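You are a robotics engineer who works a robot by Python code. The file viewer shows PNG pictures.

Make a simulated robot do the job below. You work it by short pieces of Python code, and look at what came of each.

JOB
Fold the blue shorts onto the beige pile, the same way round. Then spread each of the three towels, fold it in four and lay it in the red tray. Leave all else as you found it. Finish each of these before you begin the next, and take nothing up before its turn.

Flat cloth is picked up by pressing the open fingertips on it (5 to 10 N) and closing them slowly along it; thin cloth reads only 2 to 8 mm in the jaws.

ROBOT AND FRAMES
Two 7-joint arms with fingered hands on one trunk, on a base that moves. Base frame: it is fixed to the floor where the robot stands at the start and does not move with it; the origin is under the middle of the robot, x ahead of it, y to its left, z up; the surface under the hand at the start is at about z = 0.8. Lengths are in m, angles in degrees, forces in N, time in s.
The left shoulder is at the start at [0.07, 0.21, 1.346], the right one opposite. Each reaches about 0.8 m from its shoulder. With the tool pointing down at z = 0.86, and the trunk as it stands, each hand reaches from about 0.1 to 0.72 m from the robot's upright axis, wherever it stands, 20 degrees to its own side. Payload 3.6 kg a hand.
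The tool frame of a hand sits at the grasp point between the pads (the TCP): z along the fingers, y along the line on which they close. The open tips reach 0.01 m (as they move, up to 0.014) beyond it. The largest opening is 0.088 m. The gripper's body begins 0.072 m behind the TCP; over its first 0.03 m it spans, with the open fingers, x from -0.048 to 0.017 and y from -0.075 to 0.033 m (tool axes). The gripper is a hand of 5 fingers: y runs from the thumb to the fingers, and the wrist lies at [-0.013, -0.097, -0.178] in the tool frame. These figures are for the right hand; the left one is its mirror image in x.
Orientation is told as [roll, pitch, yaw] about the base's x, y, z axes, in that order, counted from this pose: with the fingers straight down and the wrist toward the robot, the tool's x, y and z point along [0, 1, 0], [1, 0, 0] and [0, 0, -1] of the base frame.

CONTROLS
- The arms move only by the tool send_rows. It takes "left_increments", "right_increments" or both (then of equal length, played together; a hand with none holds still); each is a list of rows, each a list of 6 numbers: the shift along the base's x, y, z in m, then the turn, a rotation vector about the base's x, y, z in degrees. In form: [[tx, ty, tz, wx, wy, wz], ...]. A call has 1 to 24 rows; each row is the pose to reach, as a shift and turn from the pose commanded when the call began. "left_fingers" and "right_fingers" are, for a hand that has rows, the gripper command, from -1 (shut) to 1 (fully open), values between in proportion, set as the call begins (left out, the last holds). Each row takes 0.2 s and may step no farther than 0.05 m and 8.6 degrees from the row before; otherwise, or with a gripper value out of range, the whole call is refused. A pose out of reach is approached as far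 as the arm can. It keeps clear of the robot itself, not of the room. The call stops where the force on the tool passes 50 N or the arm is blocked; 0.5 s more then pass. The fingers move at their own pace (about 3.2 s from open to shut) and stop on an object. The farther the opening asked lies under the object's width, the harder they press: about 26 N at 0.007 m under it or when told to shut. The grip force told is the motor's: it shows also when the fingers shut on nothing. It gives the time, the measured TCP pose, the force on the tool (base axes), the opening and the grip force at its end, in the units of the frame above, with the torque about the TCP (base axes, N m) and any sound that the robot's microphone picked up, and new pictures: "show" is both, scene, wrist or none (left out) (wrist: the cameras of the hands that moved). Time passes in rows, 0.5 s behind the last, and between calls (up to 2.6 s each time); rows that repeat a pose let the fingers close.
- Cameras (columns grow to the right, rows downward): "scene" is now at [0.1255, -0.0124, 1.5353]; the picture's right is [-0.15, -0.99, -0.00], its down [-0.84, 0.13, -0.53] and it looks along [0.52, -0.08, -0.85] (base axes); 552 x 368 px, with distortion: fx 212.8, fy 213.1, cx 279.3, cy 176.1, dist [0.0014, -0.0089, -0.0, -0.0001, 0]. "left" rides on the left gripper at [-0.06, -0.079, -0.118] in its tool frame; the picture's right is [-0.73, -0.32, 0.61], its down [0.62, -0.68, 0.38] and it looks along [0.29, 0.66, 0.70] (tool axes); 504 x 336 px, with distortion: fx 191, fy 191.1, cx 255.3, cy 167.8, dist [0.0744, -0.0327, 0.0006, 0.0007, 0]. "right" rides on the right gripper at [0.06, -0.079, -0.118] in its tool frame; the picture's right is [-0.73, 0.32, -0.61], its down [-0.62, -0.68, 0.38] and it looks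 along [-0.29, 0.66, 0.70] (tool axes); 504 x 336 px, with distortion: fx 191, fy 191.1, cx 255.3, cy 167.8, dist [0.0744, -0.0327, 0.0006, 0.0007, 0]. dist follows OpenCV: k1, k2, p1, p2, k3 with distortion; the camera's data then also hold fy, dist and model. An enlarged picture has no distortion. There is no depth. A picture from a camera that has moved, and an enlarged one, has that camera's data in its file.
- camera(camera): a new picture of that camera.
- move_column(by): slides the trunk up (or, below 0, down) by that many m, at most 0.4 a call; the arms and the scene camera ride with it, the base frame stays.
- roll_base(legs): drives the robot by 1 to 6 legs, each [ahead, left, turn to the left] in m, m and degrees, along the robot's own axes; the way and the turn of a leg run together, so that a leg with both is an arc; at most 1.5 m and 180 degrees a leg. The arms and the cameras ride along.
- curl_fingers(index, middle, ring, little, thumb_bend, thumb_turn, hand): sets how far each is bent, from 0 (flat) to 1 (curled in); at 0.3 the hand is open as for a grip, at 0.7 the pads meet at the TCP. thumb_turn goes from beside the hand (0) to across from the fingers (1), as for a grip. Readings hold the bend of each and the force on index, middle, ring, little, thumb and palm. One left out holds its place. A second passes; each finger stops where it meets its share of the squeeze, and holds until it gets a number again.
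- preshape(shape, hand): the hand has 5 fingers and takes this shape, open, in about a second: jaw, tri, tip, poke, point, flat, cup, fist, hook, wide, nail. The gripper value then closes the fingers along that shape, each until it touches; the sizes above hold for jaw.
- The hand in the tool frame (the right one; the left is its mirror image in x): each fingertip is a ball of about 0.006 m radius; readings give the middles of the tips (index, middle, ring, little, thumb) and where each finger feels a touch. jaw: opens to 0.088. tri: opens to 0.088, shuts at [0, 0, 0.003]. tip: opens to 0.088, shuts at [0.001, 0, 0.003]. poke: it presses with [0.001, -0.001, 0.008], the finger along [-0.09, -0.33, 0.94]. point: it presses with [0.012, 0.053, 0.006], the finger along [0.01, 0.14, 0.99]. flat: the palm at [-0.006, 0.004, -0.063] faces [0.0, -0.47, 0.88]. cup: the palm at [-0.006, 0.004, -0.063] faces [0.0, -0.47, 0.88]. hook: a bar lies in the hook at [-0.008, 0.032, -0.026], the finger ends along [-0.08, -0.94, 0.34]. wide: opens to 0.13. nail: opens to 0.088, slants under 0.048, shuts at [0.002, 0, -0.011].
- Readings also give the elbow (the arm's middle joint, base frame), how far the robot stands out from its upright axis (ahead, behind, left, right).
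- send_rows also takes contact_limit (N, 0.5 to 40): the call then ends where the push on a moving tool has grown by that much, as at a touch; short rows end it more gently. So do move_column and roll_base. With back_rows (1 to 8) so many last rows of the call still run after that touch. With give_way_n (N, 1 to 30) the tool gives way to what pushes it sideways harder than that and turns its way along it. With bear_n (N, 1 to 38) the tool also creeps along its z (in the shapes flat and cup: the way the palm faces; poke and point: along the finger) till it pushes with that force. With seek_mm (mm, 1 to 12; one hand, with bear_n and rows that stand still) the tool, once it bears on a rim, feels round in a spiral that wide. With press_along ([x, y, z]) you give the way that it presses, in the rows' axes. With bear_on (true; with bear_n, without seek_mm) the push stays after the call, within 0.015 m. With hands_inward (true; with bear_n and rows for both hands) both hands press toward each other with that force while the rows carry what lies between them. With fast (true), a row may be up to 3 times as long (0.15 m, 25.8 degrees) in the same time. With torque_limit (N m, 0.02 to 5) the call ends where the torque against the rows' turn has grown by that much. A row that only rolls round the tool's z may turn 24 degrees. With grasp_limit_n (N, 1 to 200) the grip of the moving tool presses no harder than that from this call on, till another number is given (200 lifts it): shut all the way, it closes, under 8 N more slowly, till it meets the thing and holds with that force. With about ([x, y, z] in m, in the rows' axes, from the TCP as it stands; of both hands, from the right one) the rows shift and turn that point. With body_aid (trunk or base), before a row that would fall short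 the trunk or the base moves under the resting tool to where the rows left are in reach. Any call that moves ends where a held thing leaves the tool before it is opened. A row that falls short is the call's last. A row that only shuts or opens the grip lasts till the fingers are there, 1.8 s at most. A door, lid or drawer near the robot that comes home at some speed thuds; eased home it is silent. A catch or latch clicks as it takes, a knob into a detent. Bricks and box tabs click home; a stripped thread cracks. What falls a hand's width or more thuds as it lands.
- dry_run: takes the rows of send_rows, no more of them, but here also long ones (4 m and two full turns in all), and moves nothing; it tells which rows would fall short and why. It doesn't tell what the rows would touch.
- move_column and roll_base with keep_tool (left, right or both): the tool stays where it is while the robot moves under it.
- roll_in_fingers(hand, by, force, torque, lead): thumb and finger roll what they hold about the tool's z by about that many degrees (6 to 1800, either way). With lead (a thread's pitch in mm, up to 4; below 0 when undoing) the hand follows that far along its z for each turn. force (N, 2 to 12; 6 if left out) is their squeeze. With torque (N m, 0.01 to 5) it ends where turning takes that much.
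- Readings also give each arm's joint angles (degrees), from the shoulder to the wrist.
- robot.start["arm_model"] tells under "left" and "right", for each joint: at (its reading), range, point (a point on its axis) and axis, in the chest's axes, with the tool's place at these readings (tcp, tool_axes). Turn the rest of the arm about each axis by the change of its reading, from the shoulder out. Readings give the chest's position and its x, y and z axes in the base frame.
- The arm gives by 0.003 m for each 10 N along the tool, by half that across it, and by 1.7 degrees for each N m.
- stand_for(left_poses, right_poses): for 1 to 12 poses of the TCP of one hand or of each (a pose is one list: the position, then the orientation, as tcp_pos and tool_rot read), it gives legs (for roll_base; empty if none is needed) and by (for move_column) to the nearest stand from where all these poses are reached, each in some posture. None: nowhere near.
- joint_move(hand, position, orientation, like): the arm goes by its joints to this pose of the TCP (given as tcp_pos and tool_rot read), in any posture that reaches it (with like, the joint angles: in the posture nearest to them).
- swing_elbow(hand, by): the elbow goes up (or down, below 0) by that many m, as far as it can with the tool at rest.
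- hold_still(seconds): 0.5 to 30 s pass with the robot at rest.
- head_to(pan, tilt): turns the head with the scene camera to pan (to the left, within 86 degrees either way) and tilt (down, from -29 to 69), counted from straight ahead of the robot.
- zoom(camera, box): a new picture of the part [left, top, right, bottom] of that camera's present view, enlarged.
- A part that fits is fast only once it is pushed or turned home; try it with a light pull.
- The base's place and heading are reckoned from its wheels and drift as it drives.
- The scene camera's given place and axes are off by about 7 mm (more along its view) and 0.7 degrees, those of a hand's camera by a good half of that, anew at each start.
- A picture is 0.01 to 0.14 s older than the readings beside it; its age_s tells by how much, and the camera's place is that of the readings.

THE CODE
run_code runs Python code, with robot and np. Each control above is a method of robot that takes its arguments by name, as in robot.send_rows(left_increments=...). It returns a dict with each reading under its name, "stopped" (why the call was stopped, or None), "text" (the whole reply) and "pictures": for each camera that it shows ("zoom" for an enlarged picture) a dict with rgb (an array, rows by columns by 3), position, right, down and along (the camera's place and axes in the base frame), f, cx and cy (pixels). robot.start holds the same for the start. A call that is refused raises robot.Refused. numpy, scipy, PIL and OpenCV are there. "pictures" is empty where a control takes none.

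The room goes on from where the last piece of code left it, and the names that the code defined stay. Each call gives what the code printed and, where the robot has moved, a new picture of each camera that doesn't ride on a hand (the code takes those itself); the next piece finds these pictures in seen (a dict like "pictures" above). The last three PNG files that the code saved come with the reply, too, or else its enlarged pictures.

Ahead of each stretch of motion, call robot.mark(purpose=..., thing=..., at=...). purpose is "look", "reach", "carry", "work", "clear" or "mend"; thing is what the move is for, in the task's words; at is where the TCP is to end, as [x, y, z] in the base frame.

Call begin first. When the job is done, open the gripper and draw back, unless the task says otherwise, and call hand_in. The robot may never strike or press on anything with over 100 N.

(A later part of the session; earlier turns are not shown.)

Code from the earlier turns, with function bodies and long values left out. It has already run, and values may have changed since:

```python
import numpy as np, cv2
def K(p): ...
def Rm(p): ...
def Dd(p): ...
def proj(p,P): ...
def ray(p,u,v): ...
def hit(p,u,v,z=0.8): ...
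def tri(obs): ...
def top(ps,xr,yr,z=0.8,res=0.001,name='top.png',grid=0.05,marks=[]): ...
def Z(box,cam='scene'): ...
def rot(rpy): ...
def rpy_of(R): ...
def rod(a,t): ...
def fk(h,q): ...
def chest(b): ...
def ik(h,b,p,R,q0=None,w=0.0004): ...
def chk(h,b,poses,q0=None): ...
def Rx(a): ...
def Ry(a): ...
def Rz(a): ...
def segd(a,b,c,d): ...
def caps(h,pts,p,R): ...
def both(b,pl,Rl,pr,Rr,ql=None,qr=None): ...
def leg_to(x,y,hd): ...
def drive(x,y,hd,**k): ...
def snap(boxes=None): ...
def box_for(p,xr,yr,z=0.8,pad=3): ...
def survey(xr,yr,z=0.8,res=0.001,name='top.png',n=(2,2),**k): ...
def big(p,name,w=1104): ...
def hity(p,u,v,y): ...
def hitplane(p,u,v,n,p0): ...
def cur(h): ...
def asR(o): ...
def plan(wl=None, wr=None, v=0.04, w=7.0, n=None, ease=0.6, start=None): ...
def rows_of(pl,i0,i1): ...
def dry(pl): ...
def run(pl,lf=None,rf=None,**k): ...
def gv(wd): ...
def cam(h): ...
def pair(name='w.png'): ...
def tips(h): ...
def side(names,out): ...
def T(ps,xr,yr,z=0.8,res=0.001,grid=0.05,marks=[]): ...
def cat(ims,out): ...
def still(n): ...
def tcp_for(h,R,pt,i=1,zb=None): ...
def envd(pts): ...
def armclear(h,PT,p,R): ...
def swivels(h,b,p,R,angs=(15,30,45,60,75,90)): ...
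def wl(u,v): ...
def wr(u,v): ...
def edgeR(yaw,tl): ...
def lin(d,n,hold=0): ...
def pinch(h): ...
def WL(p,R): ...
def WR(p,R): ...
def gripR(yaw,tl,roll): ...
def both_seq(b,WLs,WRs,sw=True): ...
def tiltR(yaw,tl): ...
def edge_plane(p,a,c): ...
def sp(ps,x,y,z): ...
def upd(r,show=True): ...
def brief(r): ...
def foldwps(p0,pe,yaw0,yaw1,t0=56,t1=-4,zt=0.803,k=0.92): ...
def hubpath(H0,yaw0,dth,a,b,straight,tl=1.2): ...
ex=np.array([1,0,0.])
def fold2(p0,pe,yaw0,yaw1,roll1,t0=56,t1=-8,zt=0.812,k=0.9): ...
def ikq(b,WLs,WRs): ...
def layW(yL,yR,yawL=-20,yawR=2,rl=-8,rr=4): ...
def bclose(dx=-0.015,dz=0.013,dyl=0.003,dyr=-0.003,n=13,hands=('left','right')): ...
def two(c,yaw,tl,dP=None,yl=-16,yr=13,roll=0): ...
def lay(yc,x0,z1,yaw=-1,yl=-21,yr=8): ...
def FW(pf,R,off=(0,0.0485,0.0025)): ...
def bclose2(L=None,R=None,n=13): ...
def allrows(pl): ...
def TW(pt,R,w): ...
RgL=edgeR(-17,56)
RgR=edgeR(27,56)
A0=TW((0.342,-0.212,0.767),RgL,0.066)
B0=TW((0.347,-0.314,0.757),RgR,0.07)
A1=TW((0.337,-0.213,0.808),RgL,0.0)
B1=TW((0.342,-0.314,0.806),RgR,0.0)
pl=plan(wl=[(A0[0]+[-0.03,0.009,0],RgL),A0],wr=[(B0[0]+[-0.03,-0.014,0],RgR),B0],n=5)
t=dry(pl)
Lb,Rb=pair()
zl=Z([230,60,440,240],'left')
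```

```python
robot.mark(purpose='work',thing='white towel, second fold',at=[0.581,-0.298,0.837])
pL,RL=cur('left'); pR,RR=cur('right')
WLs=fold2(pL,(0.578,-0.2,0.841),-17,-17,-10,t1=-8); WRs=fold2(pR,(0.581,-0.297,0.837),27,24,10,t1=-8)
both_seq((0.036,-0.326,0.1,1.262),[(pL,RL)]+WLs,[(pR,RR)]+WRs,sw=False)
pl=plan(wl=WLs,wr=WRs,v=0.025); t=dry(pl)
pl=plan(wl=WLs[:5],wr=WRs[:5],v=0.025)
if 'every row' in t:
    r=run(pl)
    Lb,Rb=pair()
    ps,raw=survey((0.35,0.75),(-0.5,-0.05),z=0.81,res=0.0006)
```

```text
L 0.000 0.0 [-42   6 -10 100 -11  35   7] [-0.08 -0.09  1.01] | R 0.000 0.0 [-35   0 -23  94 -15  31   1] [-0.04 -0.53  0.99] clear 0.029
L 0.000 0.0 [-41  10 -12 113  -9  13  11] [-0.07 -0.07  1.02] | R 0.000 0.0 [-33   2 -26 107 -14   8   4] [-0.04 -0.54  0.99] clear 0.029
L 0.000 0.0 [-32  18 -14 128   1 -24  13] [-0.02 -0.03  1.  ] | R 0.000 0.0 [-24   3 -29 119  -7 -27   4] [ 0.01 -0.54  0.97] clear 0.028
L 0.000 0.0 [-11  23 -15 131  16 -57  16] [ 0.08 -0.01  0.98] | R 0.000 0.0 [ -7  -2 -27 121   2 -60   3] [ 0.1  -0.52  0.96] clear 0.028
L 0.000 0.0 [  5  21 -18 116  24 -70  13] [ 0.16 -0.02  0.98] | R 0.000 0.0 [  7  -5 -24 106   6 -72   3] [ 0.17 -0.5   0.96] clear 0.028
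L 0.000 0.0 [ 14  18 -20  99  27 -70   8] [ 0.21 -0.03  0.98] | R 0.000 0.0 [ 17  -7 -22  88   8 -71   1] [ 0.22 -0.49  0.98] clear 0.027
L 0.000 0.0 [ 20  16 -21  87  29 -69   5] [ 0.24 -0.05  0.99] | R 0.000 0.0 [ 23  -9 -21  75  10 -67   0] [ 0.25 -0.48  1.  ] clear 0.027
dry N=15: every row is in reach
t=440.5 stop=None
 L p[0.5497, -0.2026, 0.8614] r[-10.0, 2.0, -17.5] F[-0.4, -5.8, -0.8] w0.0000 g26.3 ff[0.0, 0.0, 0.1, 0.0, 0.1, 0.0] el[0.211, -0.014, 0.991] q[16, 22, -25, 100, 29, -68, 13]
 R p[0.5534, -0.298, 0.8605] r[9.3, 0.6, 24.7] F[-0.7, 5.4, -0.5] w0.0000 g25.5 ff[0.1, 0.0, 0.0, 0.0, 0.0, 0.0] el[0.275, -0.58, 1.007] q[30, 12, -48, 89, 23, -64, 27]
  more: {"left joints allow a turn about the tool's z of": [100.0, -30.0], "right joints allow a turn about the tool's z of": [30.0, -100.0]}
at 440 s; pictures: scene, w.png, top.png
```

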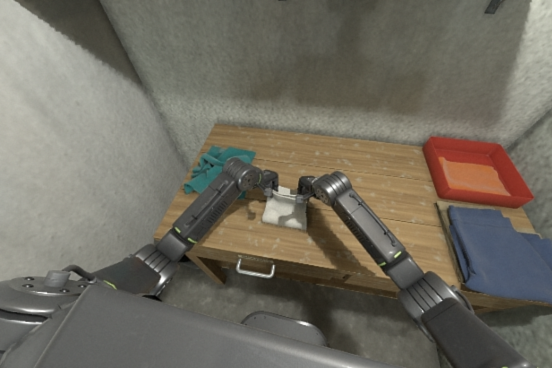

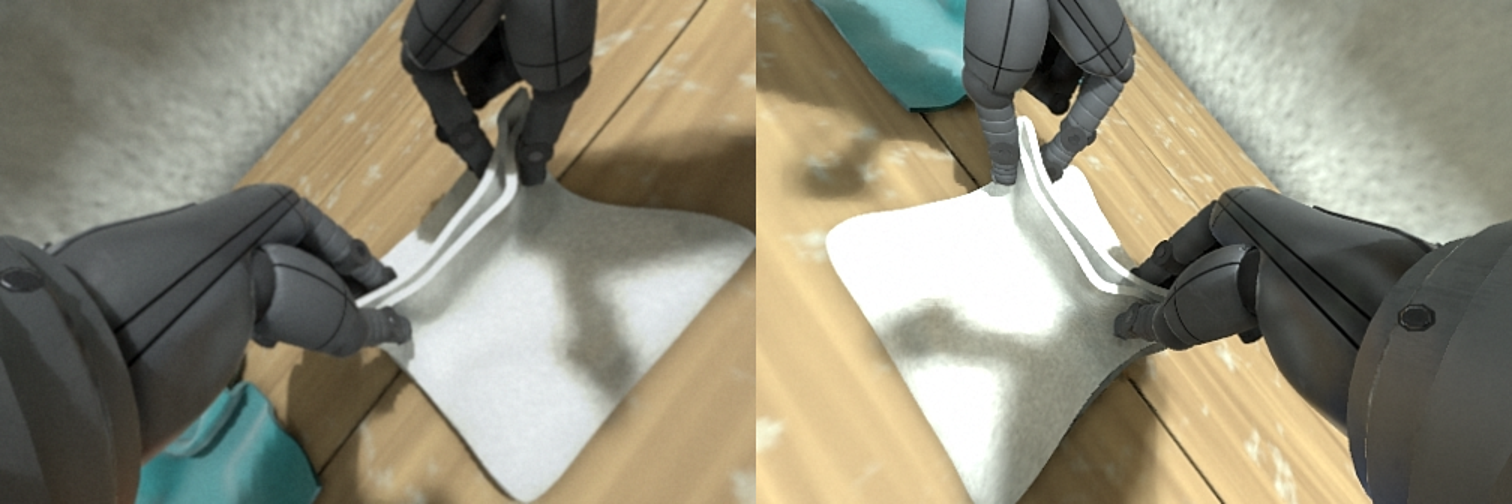

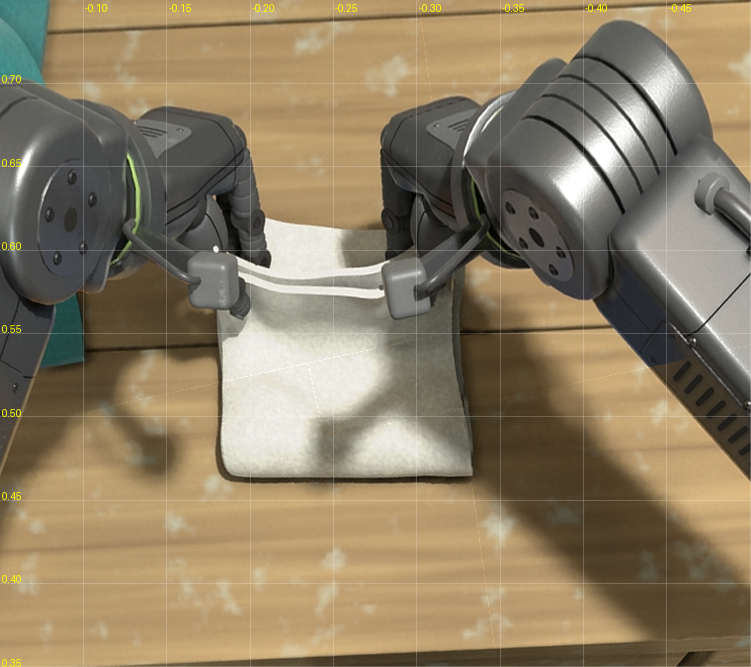

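```python
RL1=Rx(-10)@edgeR(-17,-8); RR1=Rx(10)@edgeR(24,-8)
pl=plan(wl=[((0.579,-0.2025,0.842),RL1)],wr=[((0.582,-0.2965,0.838),RR1)],n=3)
t=dry(pl)
if 'every row' in t:
    r=run(pl)
    robot.mark(purpose='clear',thing='white towel, let go of the second fold',at=[0.62,-0.295,0.84])
    pl=plan(wl=[((0.591,-0.204,0.842),Rx(-10)@edgeR(-16,-7)),((0.617,-0.203,0.842),Rx(-10)@edgeR(-15,-1))],wr=[((0.594,-0.294,0.838),Rx(10)@edgeR(22,-7)),((0.62,-0.296,0.838),Rx(10)@edgeR(20,-1))],n=7,ease=0.3)
    t=dry(pl)
    if 'every row' in t:
        r=run(pl,lf=gv(0.028),rf=gv(0.028))
        Lb,Rb=pair()
        ps,raw=survey((0.35,0.75),(-0.5,-0.05),z=0.82,res=0.0006)
```

```text
dry N=3: every row is in reach
t=441.6 stop=None
 L p[0.579, -0.2029, 0.842] r[-9.8, 4.9, -18.1] F[-0.4, -4.2, -0.4] w0.0000 g25.8 ff[0.1, 0.1, 0.1, 0.0, 0.1, 0.0] el[0.241, -0.03, 0.999] q[22, 19, -26, 88, 31, -67, 9]
 R p[0.5826, -0.2968, 0.8384] r[9.2, 4.1, 25.0] F[-1.1, 4.2, -0.4] w0.0000 g25.8 ff[0.1, 0.0, 0.0, 0.1, 0.1, 0.0] el[0.297, -0.559, 1.02] q[34, 8, -48, 76, 27, -61, 22]
  more: {"left joints allow a turn about the tool's z of": [80.0, -30.0], "right joints allow a turn about the tool's z of": [40.0, -70.0]}
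dry N=7: every row is in reach
t=444.4 stop=None
 L p[0.6164, -0.2021, 0.842] r[-9.4, -1.4, -15.0] F[0.0, -0.3, -0.4] w0.0300 g0.1 ff[0.0, 0.1, 0.1, 0.0, 0.1, 0.1] el[0.251, -0.04, 1.001] q[24, 17, -25, 82, 28, -58, 9]
 R p[0.6185, -0.2967, 0.8375] r[9.0, -2.2, 20.2] F[0.0, 0.5, -0.2] w0.0292 g0.0 ff[0.0, 0.0, 0.1, 0.0, 0.0, 0.1] el[0.3, -0.548, 1.022] q[35, 6, -46, 71, 21, -53, 25]
  more: {"left joints allow a turn about the tool's z of": [80.0, -50.0], "right joints allow a turn about the tool's z of": [60.0, -70.0]}
at 444 s; pictures: scene, w.png, top.png
```

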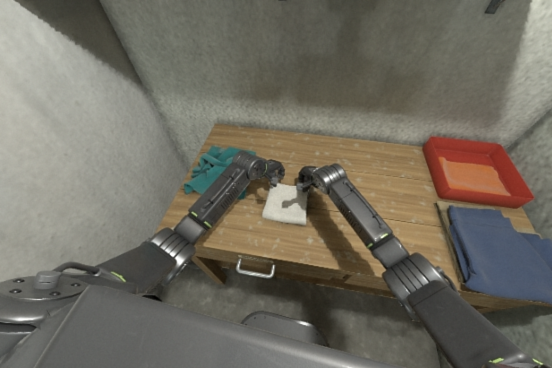

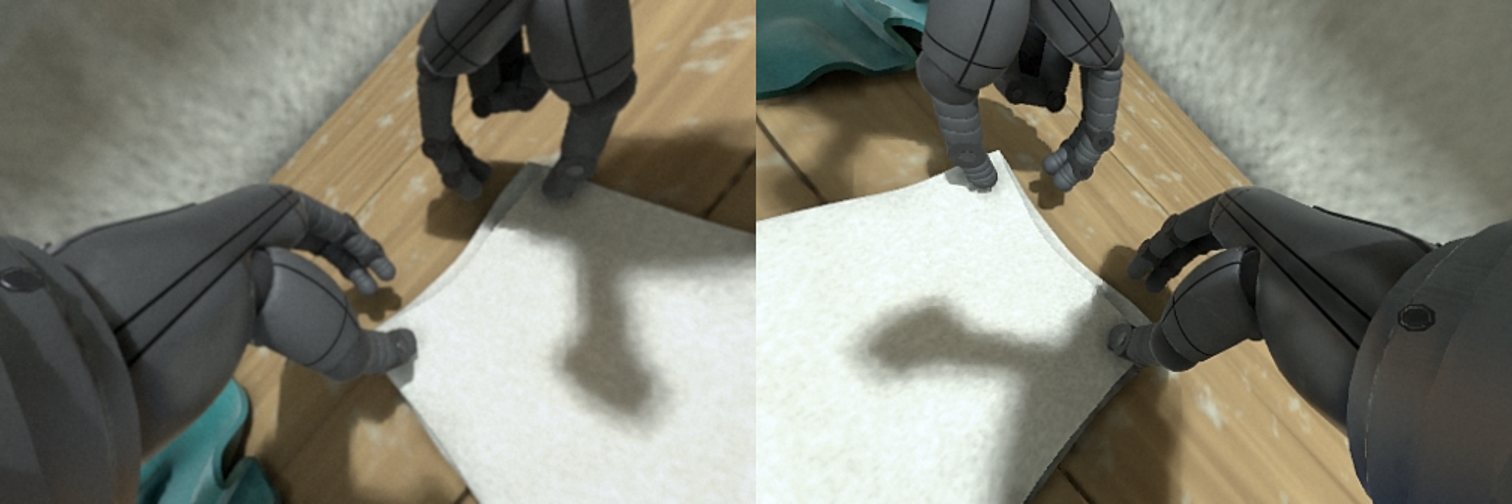

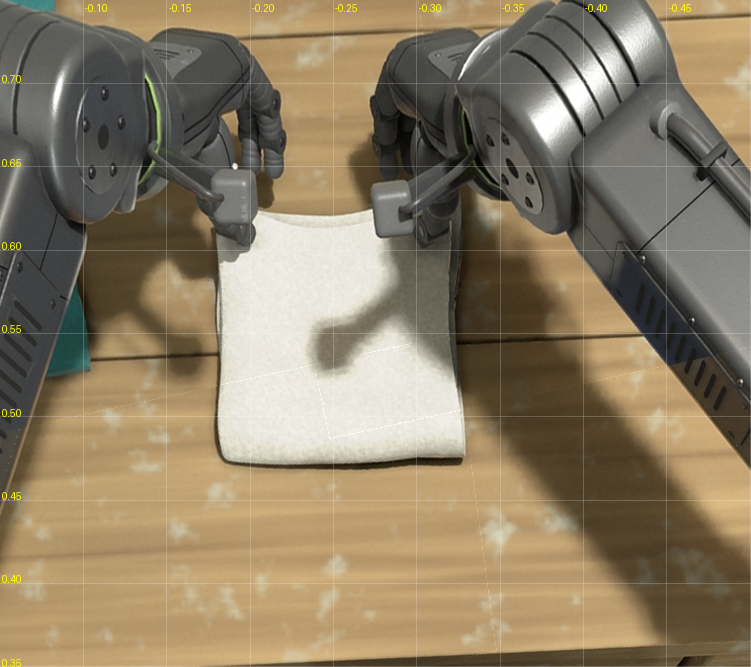

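```python
robot.mark(purpose='reach',thing='folded white towel',at=[0.555,-0.256,0.825])
pl=plan(wl=[((0.612,-0.195,0.878),Rx(-8)@edgeR(-15,2)),((0.55,-0.12,0.94),edgeR(-12,18)),((0.47,-0.085,0.96),edgeR(-8,32))],
        wr=[((0.614,-0.297,0.868),Rx(8)@edgeR(18,2)),((0.58,-0.278,0.878),Rx(4)@edgeR(13,1)),((0.556,-0.256,0.85),edgeR(10,0))],n=11)
t=dry(pl)
print(np.round(np.linalg.norm(np.array(pl['left'][0])-np.array(pl['right'][0]),axis=1),3))
if 'every row' in t:
    r=run(pl,lf=gv(0.04),rf=gv(0.07))
    pl=plan(wr=[((0.556,-0.256,0.826),edgeR(10,0))],n=2); r=run(pl)
    Lb,Rb=pair()
```

```text
dry N=11: every row is in reach
[0.095 0.096 0.101 0.109 0.125 0.145 0.164 0.177 0.19  0.203 0.214 0.221]
t=447.4 stop=None
 L p[0.4704, -0.0838, 0.9603] r[0.3, -32.0, -8.1] F[1.2, 0.4, 0.0] w0.0404 g0.1 ff[0.0, 0.0, 0.0, 0.1, 0.0, 0.1] el[0.021, 0.042, 1.012] q[-25, 31, 1, 134, 9, -38, 21]
 R p[0.5564, -0.2551, 0.8501] r[0.2, -0.3, 9.8] F[-0.1, 0.0, 0.6] w0.0704 g0.1 ff[0.0, 0.0, 0.0, 0.1, 0.1, 0.0] el[0.283, -0.518, 1.01] q[32, 1, -55, 81, 0, -72, 48]
  more: {"left joints allow a turn about the tool's z of": [50.0, -40.0], "right joints allow a turn about the tool's z of": [10.0, -110.0]}
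t=448.2 stop=None
 L p[0.4699, -0.0839, 0.9602] r[0.3, -32.0, -8.1] F[1.1, 0.3, 0.2] w0.0404 g0.0 ff[0.0, 0.1, 0.0, 0.0, 0.0, 0.0] el[0.021, 0.042, 1.012] q[-25, 31, 1, 134, 9, -38, 21]
 R p[0.5559, -0.2566, 0.8269] r[-0.4, 0.2, 9.8] F[-0.7, 0.2, 1.4] w0.0704 g0.0 ff[0.0, 0.0, 0.1, 0.0, 0.0, 0.1] el[0.279, -0.515, 1.008] q[31, 0, -56, 77, -1, -69, 48]
  more: {"right joints allow a turn about the tool's z of": [20.0, -100.0]}
at 448 s; pictures: scene, w.png
```

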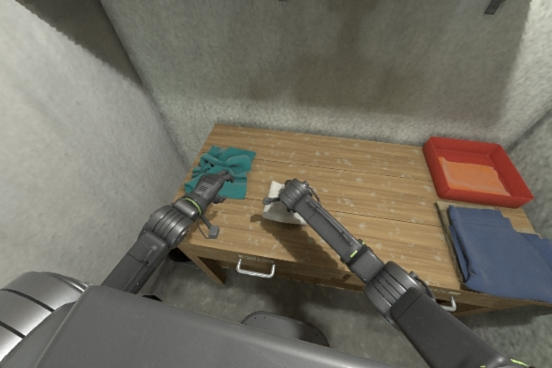

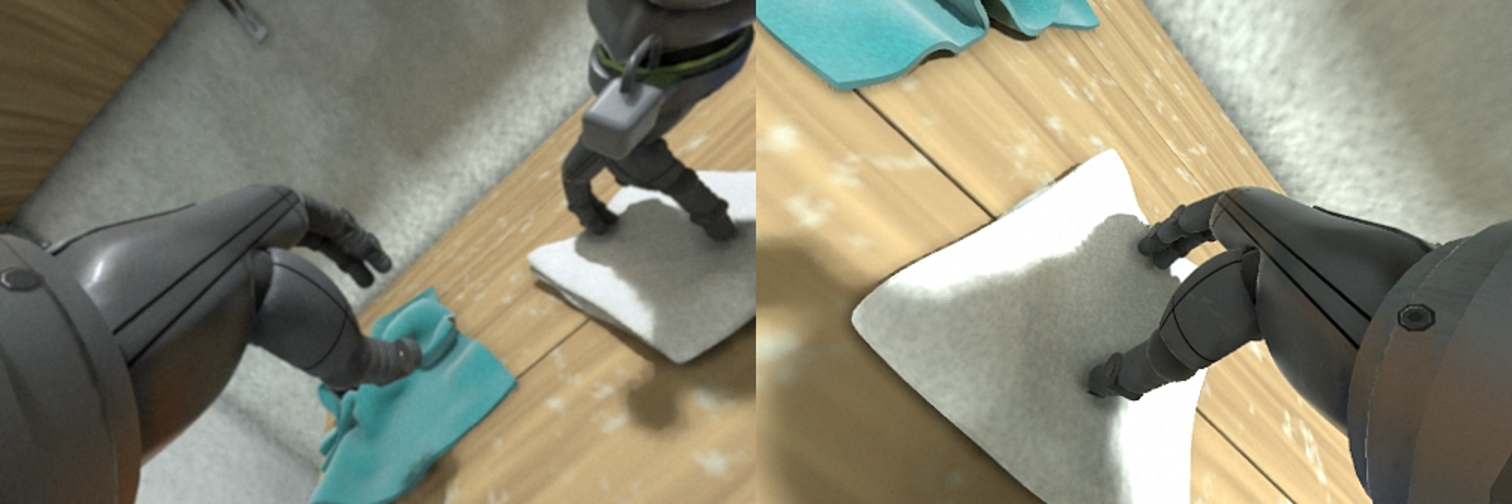

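```python
robot.mark(purpose='work',thing='folded white towel: slide its crease over the table edge',at=[0.41,-0.43,0.82])
p0,R0=cur('right')
pl=plan(wr=[((0.41,-0.43,p0[2]),edgeR(11,0.5))],v=0.025)
t=dry(pl)
if 'every row' in t:
    rows=still(4)+[list(x) for x in allrows(pl)['right_increments']]
    r=robot.send_rows(right_increments=rows,bear_n=4.5); upd(r)
    Lb,Rb=pair()
    ps,raw=survey((0.27,0.6),(-0.6,-0.25),z=0.82,res=0.0005)
```

```text
dry N=11: every row is in reach
t=451.8 stop=None
 L p[0.4698, -0.0843, 0.9602] r[0.3, -32.0, -8.2] F[1.2, 0.6, -0.1] w0.0404 g0.2 ff[0.1, 0.0, 0.0, 0.0, 0.0, 0.1] el[0.022, 0.042, 1.012] q[-25, 31, 1, 134, 9, -38, 21]
 R p[0.4104, -0.4297, 0.8215] r[0.4, -1.0, 11.4] F[1.5, 1.8, 5.9] w0.0708 g0.1 ff[0.0, 0.0, 0.1, 0.0, 0.0, 0.0] el[0.146, -0.703, 1.006] q[4, 37, -50, 121, -2, -68, 51]
  more: {"right joints allow a turn about the tool's z of": [40.0, -270.0]}
at 452 s; pictures: scene, w.png, top.png
```

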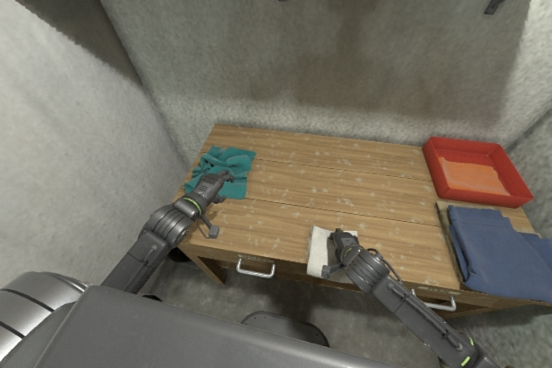

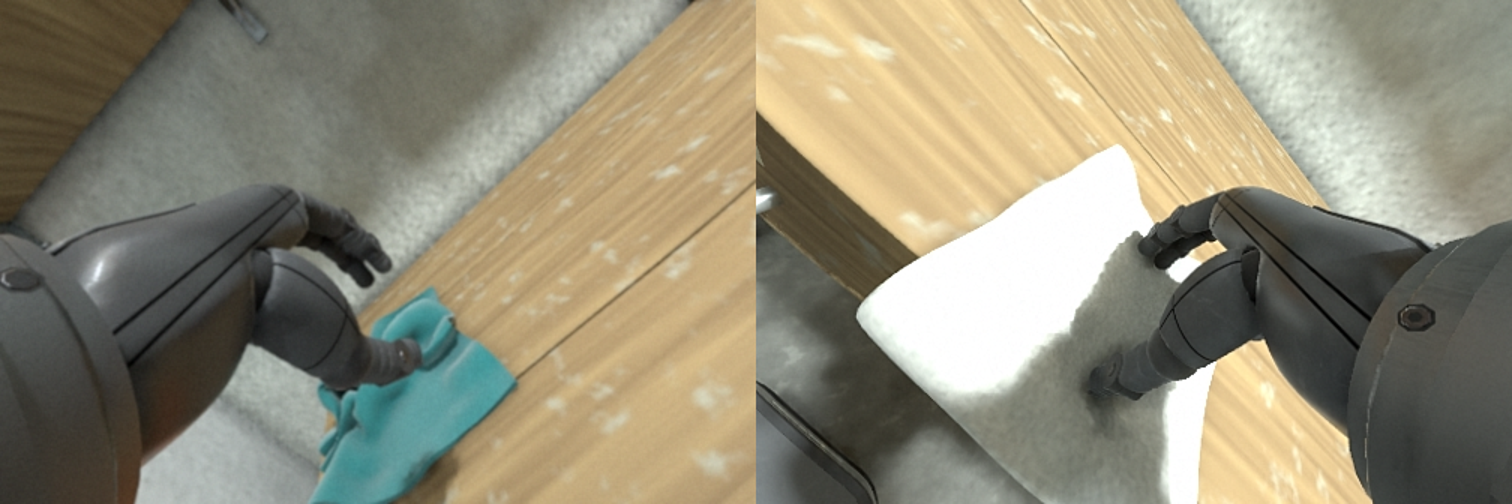

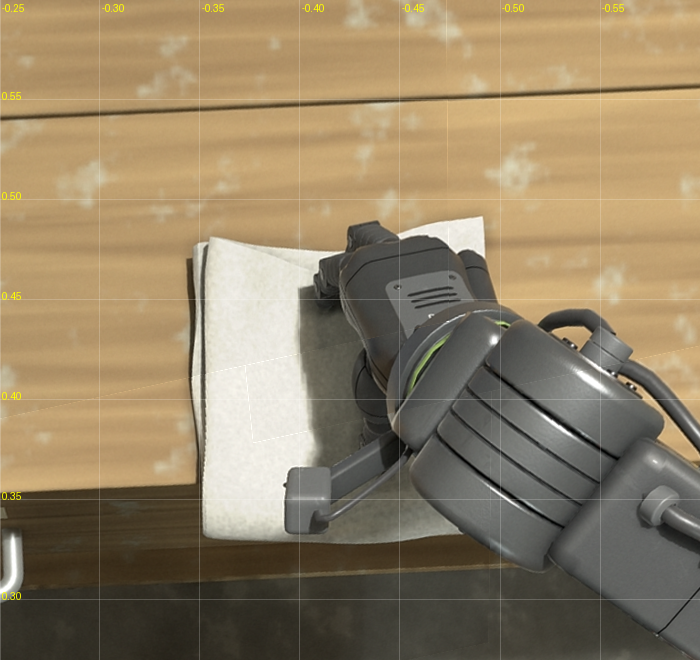

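```python
robot.mark(purpose='reach',thing='folded white towel, middle of the crease',at=[0.35,-0.426,0.818])
RgR=edgeR(0,56)
B0=TW((0.350,-0.426,0.769),RgR,0.07)
pl=plan(wr=[((0.403,-0.43,0.853),edgeR(10,4)),((0.338,-0.428,0.868),edgeR(6,28)),((0.318,-0.426,0.828),edgeR(2,48)),((0.328,-0.426,0.806),RgR),B0],v=0.035)
t=dry(pl)
if 'every row' in t:
    r=run(pl)
    Lb,Rb=pair()
    ps,raw=survey((0.27,0.6),(-0.6,-0.25),z=0.82,res=0.0005)
```

```text
dry N=12: every row is in reach
t=454.8 stop=None
 L p[0.4699, -0.0845, 0.9603] r[0.3, -32.0, -8.2] F[1.1, 0.2, -0.1] w0.0404 g0.1 ff[0.1, 0.1, 0.0, 0.0, 0.1, 0.0] el[0.022, 0.042, 1.011] q[-25, 31, 1, 134, 9, -38, 21]
 R p[0.3694, -0.4265, 0.8035] r[0.3, -55.5, -0.6] F[-1.3, 2.0, 1.3] w0.0720 g0.2 ff[0.1, 0.0, 0.0, 0.0, 0.1, 0.0] el[0.042, -0.65, 0.983] q[-17, 26, -55, 94, -107, -65, 122]
  more: {"right joints allow a turn about the tool's z of": [120.0, -70.0]}
at 455 s; pictures: scene, w.png, top.png
```

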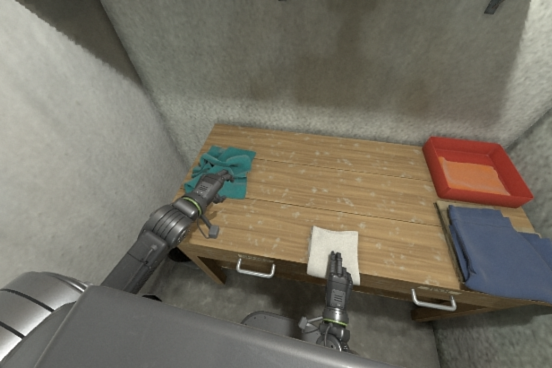

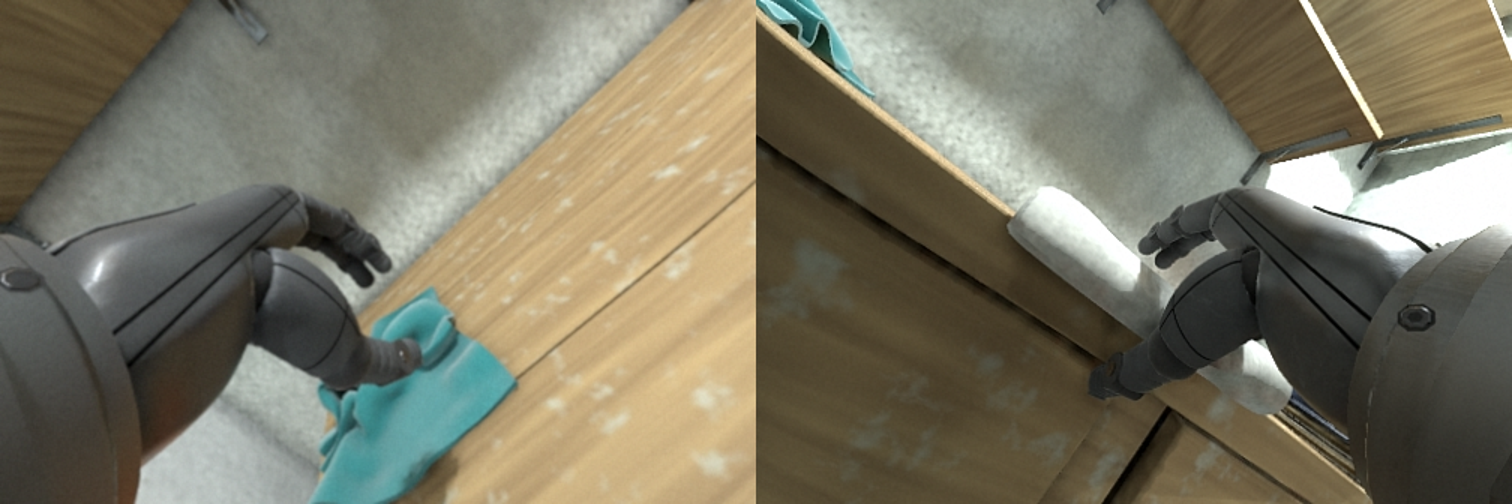

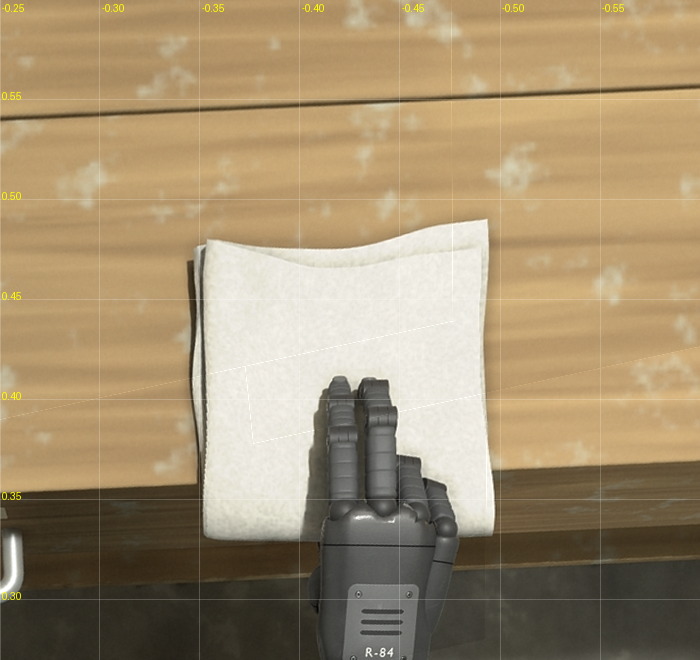

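```python
r=bclose2(R=(-0.018,0.0,0.013,13))
Lb,Rb=pair('w0.png')
robot.mark(purpose='carry',thing='folded white towel to the red tray',at=[0.80,-0.92,0.865])
pl=plan(wr=[((0.385,-0.43,0.868),edgeR(0,52)),((0.47,-0.47,0.96),edgeR(3,50)),((0.59,-0.52,1.07),edgeR(8,50))],v=0.035)
t=dry(pl)
if 'every row' in t:
    r=run(pl)
    Lb,Rb=pair()
    s1=robot.camera(camera='scene')['pictures']['scene']
    z1=Z([330,100,450,200]); big(z1,'z.png',900)
```

```text
t=457.9 stop=None
 L p[0.4694, -0.0843, 0.9604] r[0.3, -32.0, -8.1] F[1.3, 0.0, -0.2] w0.0404 g0.1 ff[0.0, 0.0, 0.0, 0.0, 0.1, 0.0] el[0.022, 0.042, 1.011] q[-25, 31, 1, 134, 9, -38, 21]
 R p[0.3511, -0.4264, 0.8174] r[0.3, -55.6, -0.6] F[-0.4, 1.9, 4.6] w0.0004 g26.1 ff[0.0, 0.1, 0.0, 0.1, 0.1, 0.0] el[0.029, -0.658, 0.989] q[-19, 28, -56, 98, -108, -66, 120]
  more: {"right joints allow a turn about the tool's z of": [120.0, -70.0]}
dry N=12: every row is in reach
t=461.4 stop=None
 L p[0.4701, -0.085, 0.9603] r[0.4, -32.0, -8.2] F[1.4, 0.3, 0.1] w0.0404 g0.1 ff[0.0, 0.1, 0.0, 0.1, 0.1, 0.0] el[0.022, 0.042, 1.011] q[-25, 31, 1, 134, 9, -38, 21]
 R p[0.5911, -0.5204, 1.0685] r[-0.1, -49.9, 8.1] F[-1.2, 1.6, 0.9] w0.0000 g26.4 ff[0.1, 0.1, 0.1, 0.1, 0.0, 0.0] el[0.188, -0.763, 1.069] q[16, 51, -34, 126, -21, -43, 70]
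  more: {"right joints allow a turn about the tool's z of": [80.0, -60.0]}
at 462 s; pictures: scene, w0.png, w.png, z.png
```

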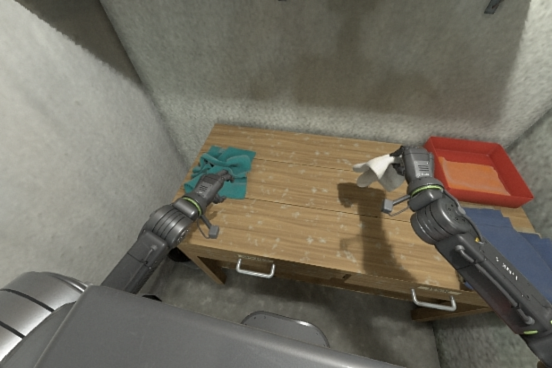

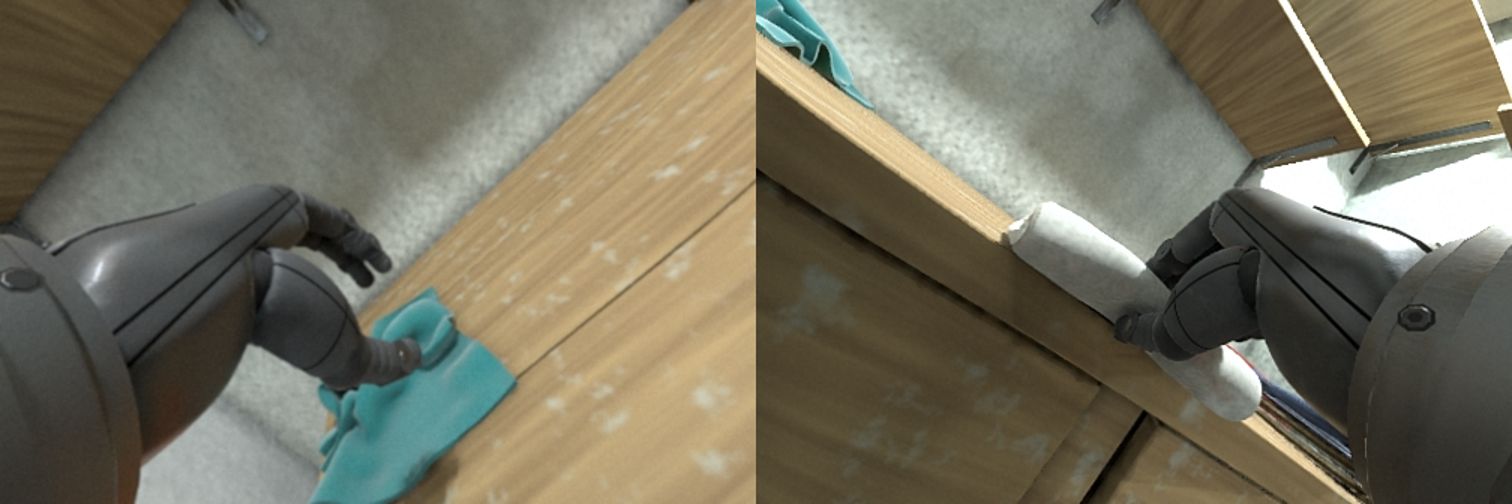

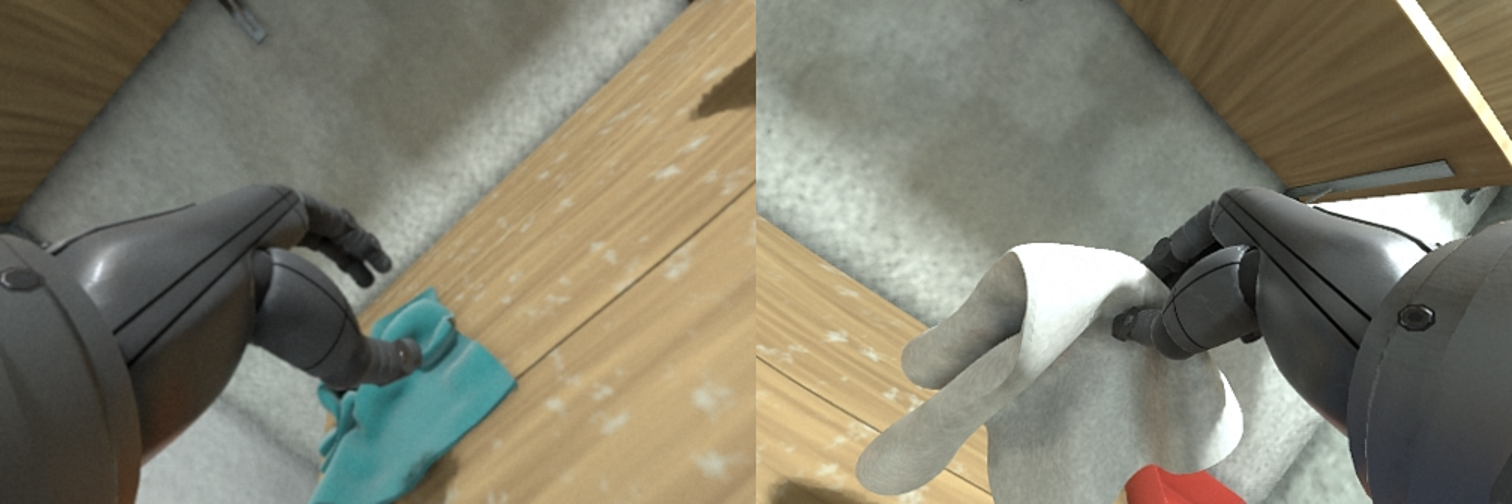

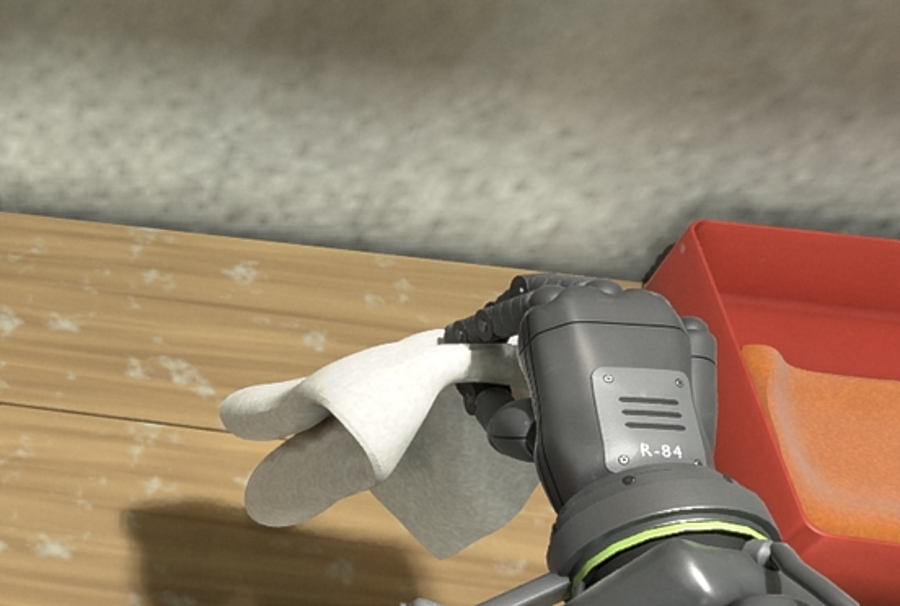

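```python
robot.mark(purpose='mend',thing='folded white towel: set it at the table edge for a two-handed grip',at=[0.345,-0.365,0.816])
pl=plan(wr=[((0.605,-0.42,1.0),edgeR(4,50)),((0.60,-0.367,0.945),edgeR(1,48)),((0.55,-0.365,0.90),edgeR(0,42)),((0.47,-0.365,0.848),edgeR(0,38)),((0.40,-0.365,0.825),edgeR(0,44)),((0.345,-0.365,0.817),edgeR(0,53))],v=0.03)
t=dry(pl)
if 'every row' in t:
    r=run(pl)
    Lb,Rb=pair()
    ps,raw=survey((0.27,0.6),(-0.53,-0.18),z=0.82,res=0.0005)
```

```text
dry N=19: every row is in reach
t=466.3 stop=None
 L p[0.4692, -0.0841, 0.9605] r[0.3, -32.1, -8.2] F[1.2, 0.5, 0.1] w0.0404 g0.1 ff[0.0, 0.0, 0.1, 0.0, 0.1, 0.0] el[0.022, 0.042, 1.011] q[-25, 31, 1, 134, 9, -38, 21]
 R p[0.3432, -0.3642, 0.8177] r[-0.3, -53.2, 0.5] F[-0.3, 1.9, 4.2] w0.0000 g26.1 ff[0.1, 0.1, 0.0, 0.0, 0.0, 0.1] el[0.043, -0.622, 0.973] q[-15, 21, -64, 95, -103, -68, 112]
  more: {"right joints allow a turn about the tool's z of": [70.0, -220.0]}
at 466 s; pictures: scene, w.png, top.png
```

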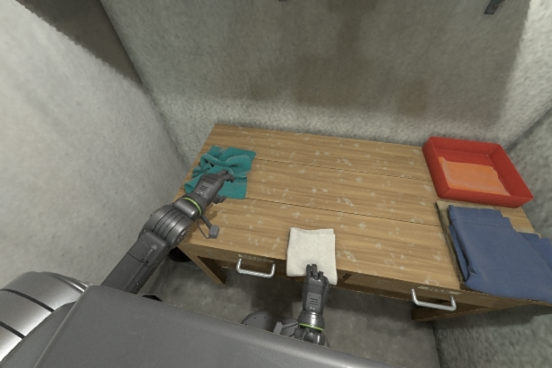

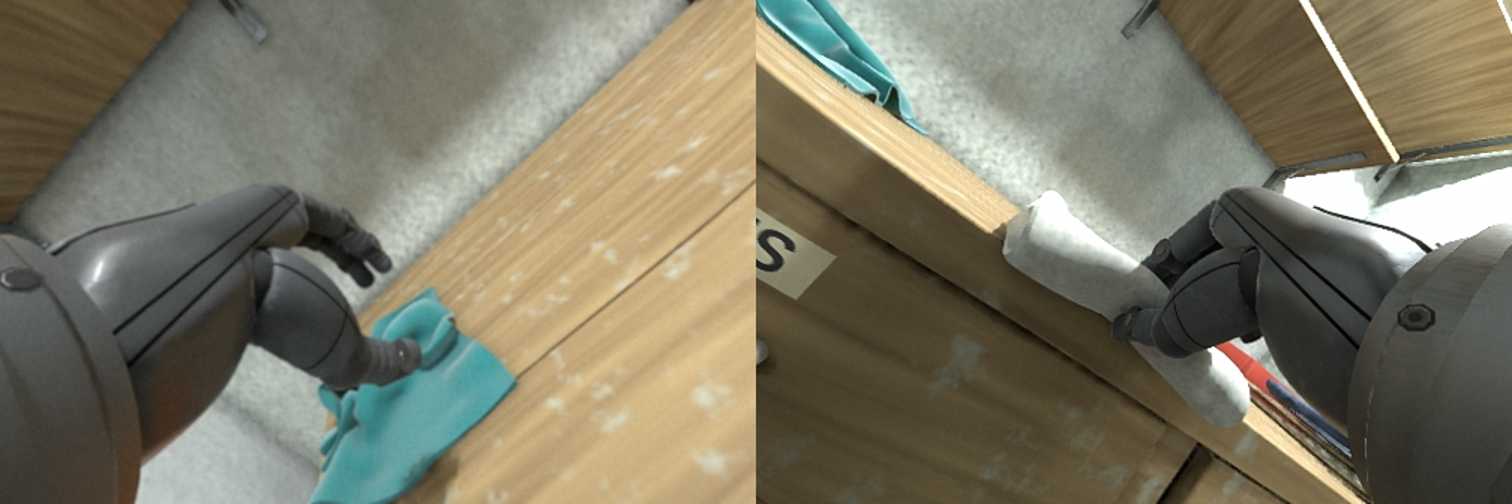

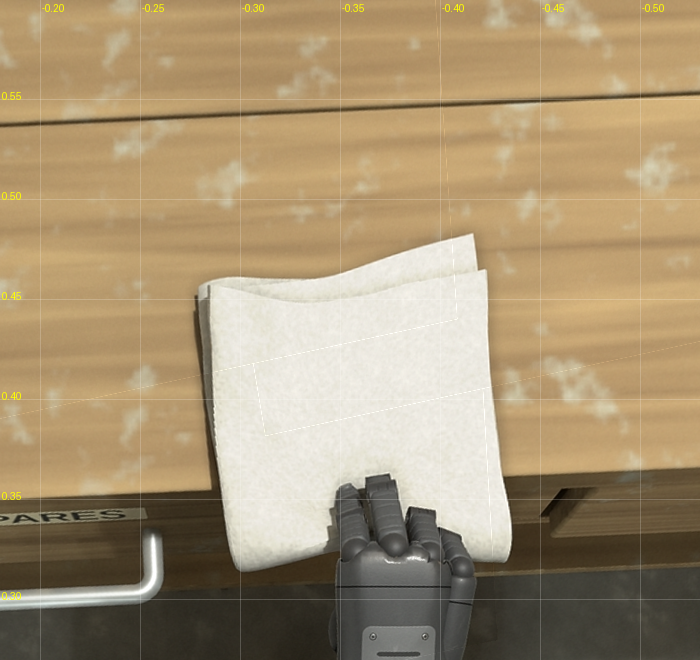

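```python
robot.mark(purpose='reach',thing='folded white towel, both ends of the crease',at=[0.362,-0.408,0.80])
RgL=edgeR(-27,56); RgR=edgeR(18,56)
A0=TW((0.340,-0.312,0.765),RgL,0.072); B0=TW((0.345,-0.414,0.765),RgR,0.072)
A1=TW((0.339,-0.313,0.811),RgL,0.0); B1=TW((0.344,-0.413,0.811),RgR,0.0)
pR,RR=cur('right')
pl=plan(wl=[((0.38,-0.14,0.905),edgeR(-16,44)),((0.312,-0.215,0.835),edgeR(-24,54))],wr=[((0.342,-0.364,0.81),edgeR(1,54))],n=8)
t=dry(pl)
if 'every row' in t:
    r=run(pl,lf=gv(0.072),rf=gv(0.072))
    WLs=[(np.array((0.303,-0.24,0.808)),RgL),(A0[0]+[-0.036,0.028,0],RgL),A0]; WRs=[(np.array((0.338,-0.385,0.804)),edgeR(8,55)),(B0[0]+[-0.015,-0.004,0],edgeR(16,56)),B0]
    pl=plan(wl=WLs,wr=WRs,n=8)
    both_seq((0.036,-0.326,0.1,1.262),WLs+[A1],WRs+[B1],sw=False)
    t=dry(pl)
    print(np.round(np.linalg.norm(np.array(pl['left'][0])-np.array(pl['right'][0]),axis=1),3))
```

```text
dry N=8: every row is in reach
t=469.5 stop=None
 L p[0.3132, -0.2155, 0.8342] r[-0.3, -53.9, -23.8] F[2.3, 0.3, -1.2] w0.0708 g0.0 ff[0.0, 0.0, 0.0, 0.0, 0.0, 0.0] el[-0.087, -0.042, 1.033] q[-46, 15, -14, 107, -7, 32, 7]
 R p[0.3441, -0.3651, 0.8093] r[-0.2, -54.1, 0.9] F[-1.2, 2.4, 2.0] w0.0696 g0.1 ff[0.0, 0.0, 0.0, 0.0, 0.0, 0.0] el[0.047, -0.621, 0.972] q[-14, 21, -64, 92, -105, -69, 114]
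  more: {"left joints allow a turn about the tool's z of": [80.0, -50.0], "right joints allow a turn about the tool's z of": [70.0, -220.0]}
L 0.000 0.0 [-42  14 -17  98  -9  39   6] [-0.07 -0.05  1.02] | R 0.000 0.0 [ -13   28  -66   94 -107  -66  120] [ 0.06 -0.66  0.98] clear 0.079
L 0.000 0.0 [-37   7 -21  94 -11  36   3] [-0.06 -0.09  1.  ] | R 0.000 0.0 [  -9   36  -68   94 -109  -62  129] [ 0.08 -0.7   1.  ] clear 0.051
L 0.000 0.0 [-32   4 -22  91 -12  32   2] [-0.03 -0.11  0.99] | R 0.000 0.0 [  -7   36  -68   94 -109  -59  130] [ 0.09 -0.7   1.  ] clear 0.016
L 0.000 0.0 [-36   6 -22  97 -12  31   2] [-0.05 -0.1   1.  ] | R 0.000 0.0 [ -10   39  -68   99 -109  -60  128] [ 0.08 -0.71  1.01] clear 0.029
dry N=8: every row is in reach
[0.155 0.154 0.152 0.147 0.138 0.124 0.108 0.095 0.086]
at 470 s; pictures: scene
```

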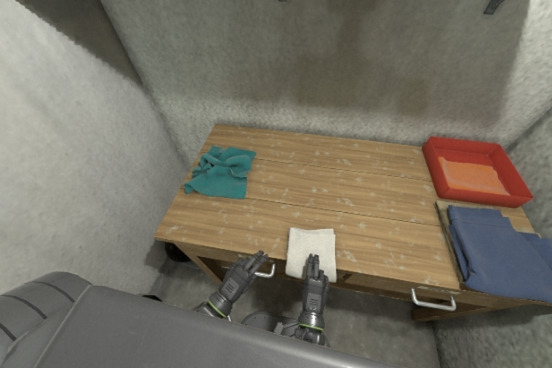

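```python
r=run(pl)
Lb,Rb=pair()
ps,raw=survey((0.27,0.6),(-0.53,-0.18),z=0.82,res=0.0005)
print(np.round(A1[0]-A0[0],3),np.round(B1[0]-B0[0],3))
```

```text
t=472.1 stop=None
 L p[0.3592, -0.3221, 0.8018] r[0.4, -56.1, -27.3] F[2.0, 0.5, -2.0] w0.0708 g0.0 ff[0.0, 0.0, 0.0, 0.1, 0.0, 0.0] el[-0.03, -0.109, 0.985] q[-31, 4, -23, 91, -12, 32, 2]
 R p[0.3645, -0.4078, 0.8014] r[0.5, -55.7, 17.6] F[-1.1, 2.0, 1.0] w0.0696 g0.0 ff[0.1, 0.0, 0.1, 0.0, 0.1, 0.0] el[0.087, -0.696, 0.999] q[-7, 36, -68, 94, -108, -59, 130]
  more: {"left joints allow a turn about the tool's z of": [210.0, -20.0], "right joints allow a turn about the tool's z of": [180.0, -160.0]}
[-0.019  0.008  0.016] [-0.02  -0.005  0.016]
at 472 s; pictures: scene, w.png, top.png
```

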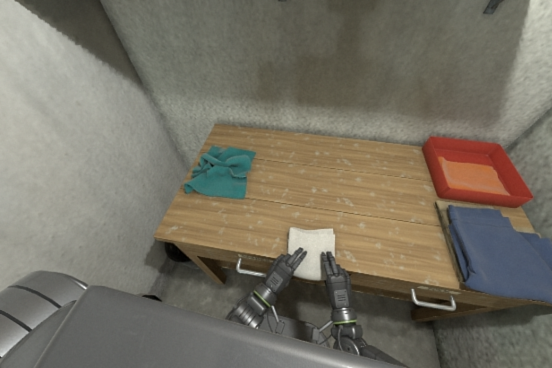

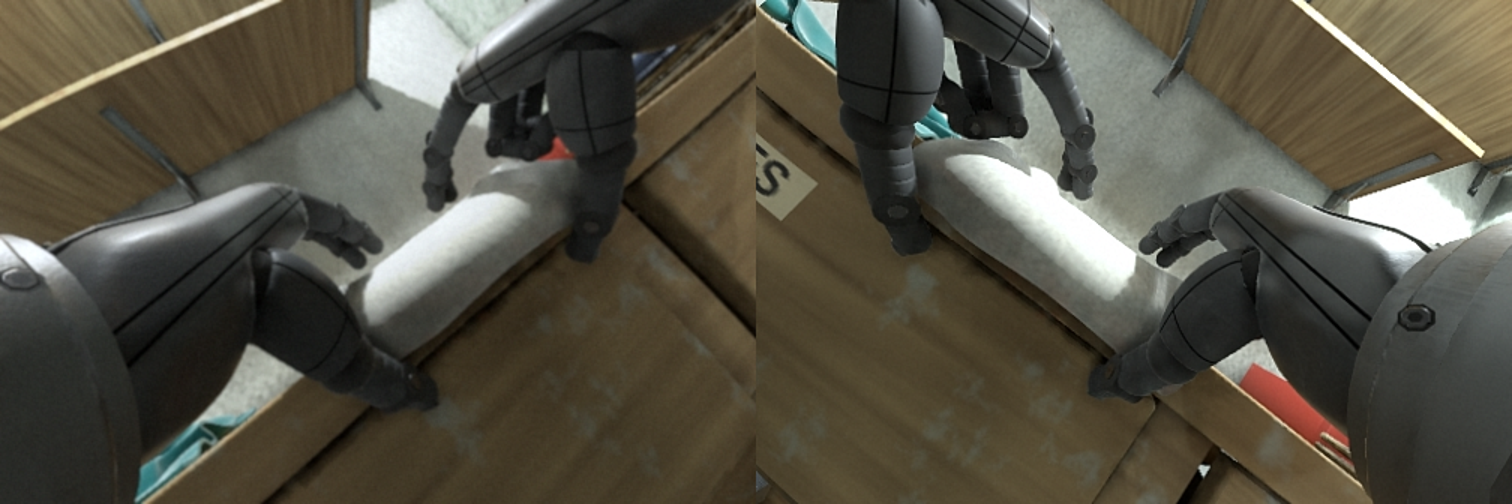

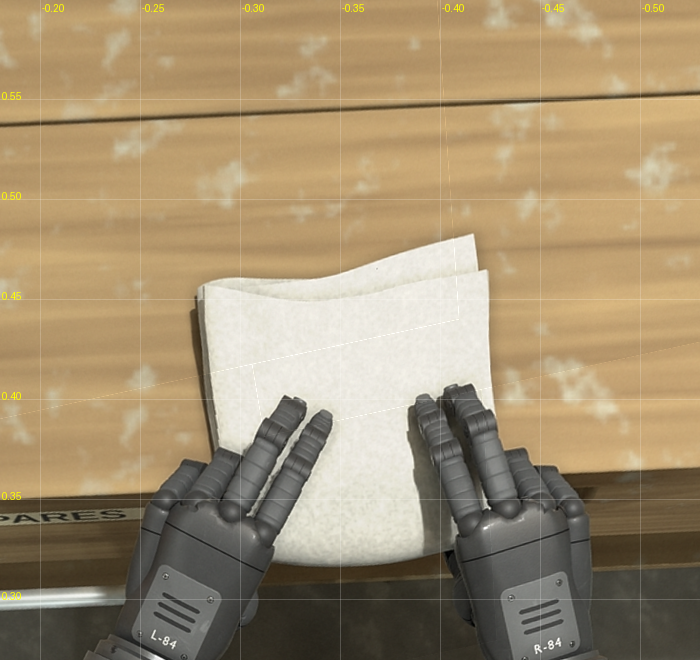

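```python
r=bclose2(L=(-0.016,0.007,0.015,13),R=(-0.017,-0.004,0.015,13))
pL,RL=cur('left'); pR,RR=cur('right')
dP=pL-pR; dP[2]=0; print(dP)
robot.mark(purpose='carry',thing='folded white towel to the red tray',at=[0.80,-0.97,0.87])
W=[two(c,0,tl,dP,yl=-27,yr=18) for c,tl in [((0.38,-0.362,0.87),51),((0.48,-0.355,0.98),49),((0.61,-0.35,1.11),49)]]
pl=plan(wl=[w[0] for w in W],wr=[w[1] for w in W],v=0.035)
t=dry(pl)
if 'every row' in t:
    r=run(pl)
    Lb,Rb=pair()
    z1=Z([270,90,390,180]); big(z1,'z.png',900)
```

```text
t=475.3 stop=None
 L p[0.3425, -0.3159, 0.8172] r[0.3, -56.3, -27.3] F[2.8, -4.9, -0.3] w0.0032 g25.7 ff[0.1, 0.0, 0.0, 0.0, 0.1, 0.0] el[-0.049, -0.1, 0.996] q[-35, 5, -23, 96, -12, 31, 2]
 R p[0.3478, -0.4105, 0.8167] r[0.5, -55.8, 17.5] F[0.6, 7.3, 4.1] w0.0084 g26.1 ff[0.0, 0.0, 0.0, 0.1, 0.0, 0.0] el[0.077, -0.707, 1.007] q[-9, 39, -68, 99, -108, -60, 128]
  more: {"left joints allow a turn about the tool's z of": [210.0, -20.0], "right joints allow a turn about the tool's z of": [180.0, -160.0]}
[-0.0053  0.0946  0.    ]
dry N=14: every row is in reach
t=478.7 stop=None
 L p[0.6082, -0.3023, 1.1091] r[-0.5, -49.1, -26.7] F[2.4, -5.3, -1.6] w0.0000 g26.6 ff[0.1, 0.1, 0.0, 0.0, 0.1, 0.0] el[0.235, -0.066, 0.987] q[20, 12, -25, 118, 11, -45, 11]
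 R p[0.613, -0.3969, 1.1083] r[0.3, -49.2, 18.2] F[-0.9, 8.4, 0.4] w0.0000 g26.0 ff[0.0, 0.0, 0.0, 0.0, 0.0, 0.1] el[0.28, -0.713, 1.077] q[39, 39, -52, 122, -11, -50, 63]
  more: {"left joints allow a turn about the tool's z of": [300.0, -20.0], "right joints allow a turn about the tool's z of": [60.0, -310.0]}
at 479 s; pictures: scene, w.png, z.png
```

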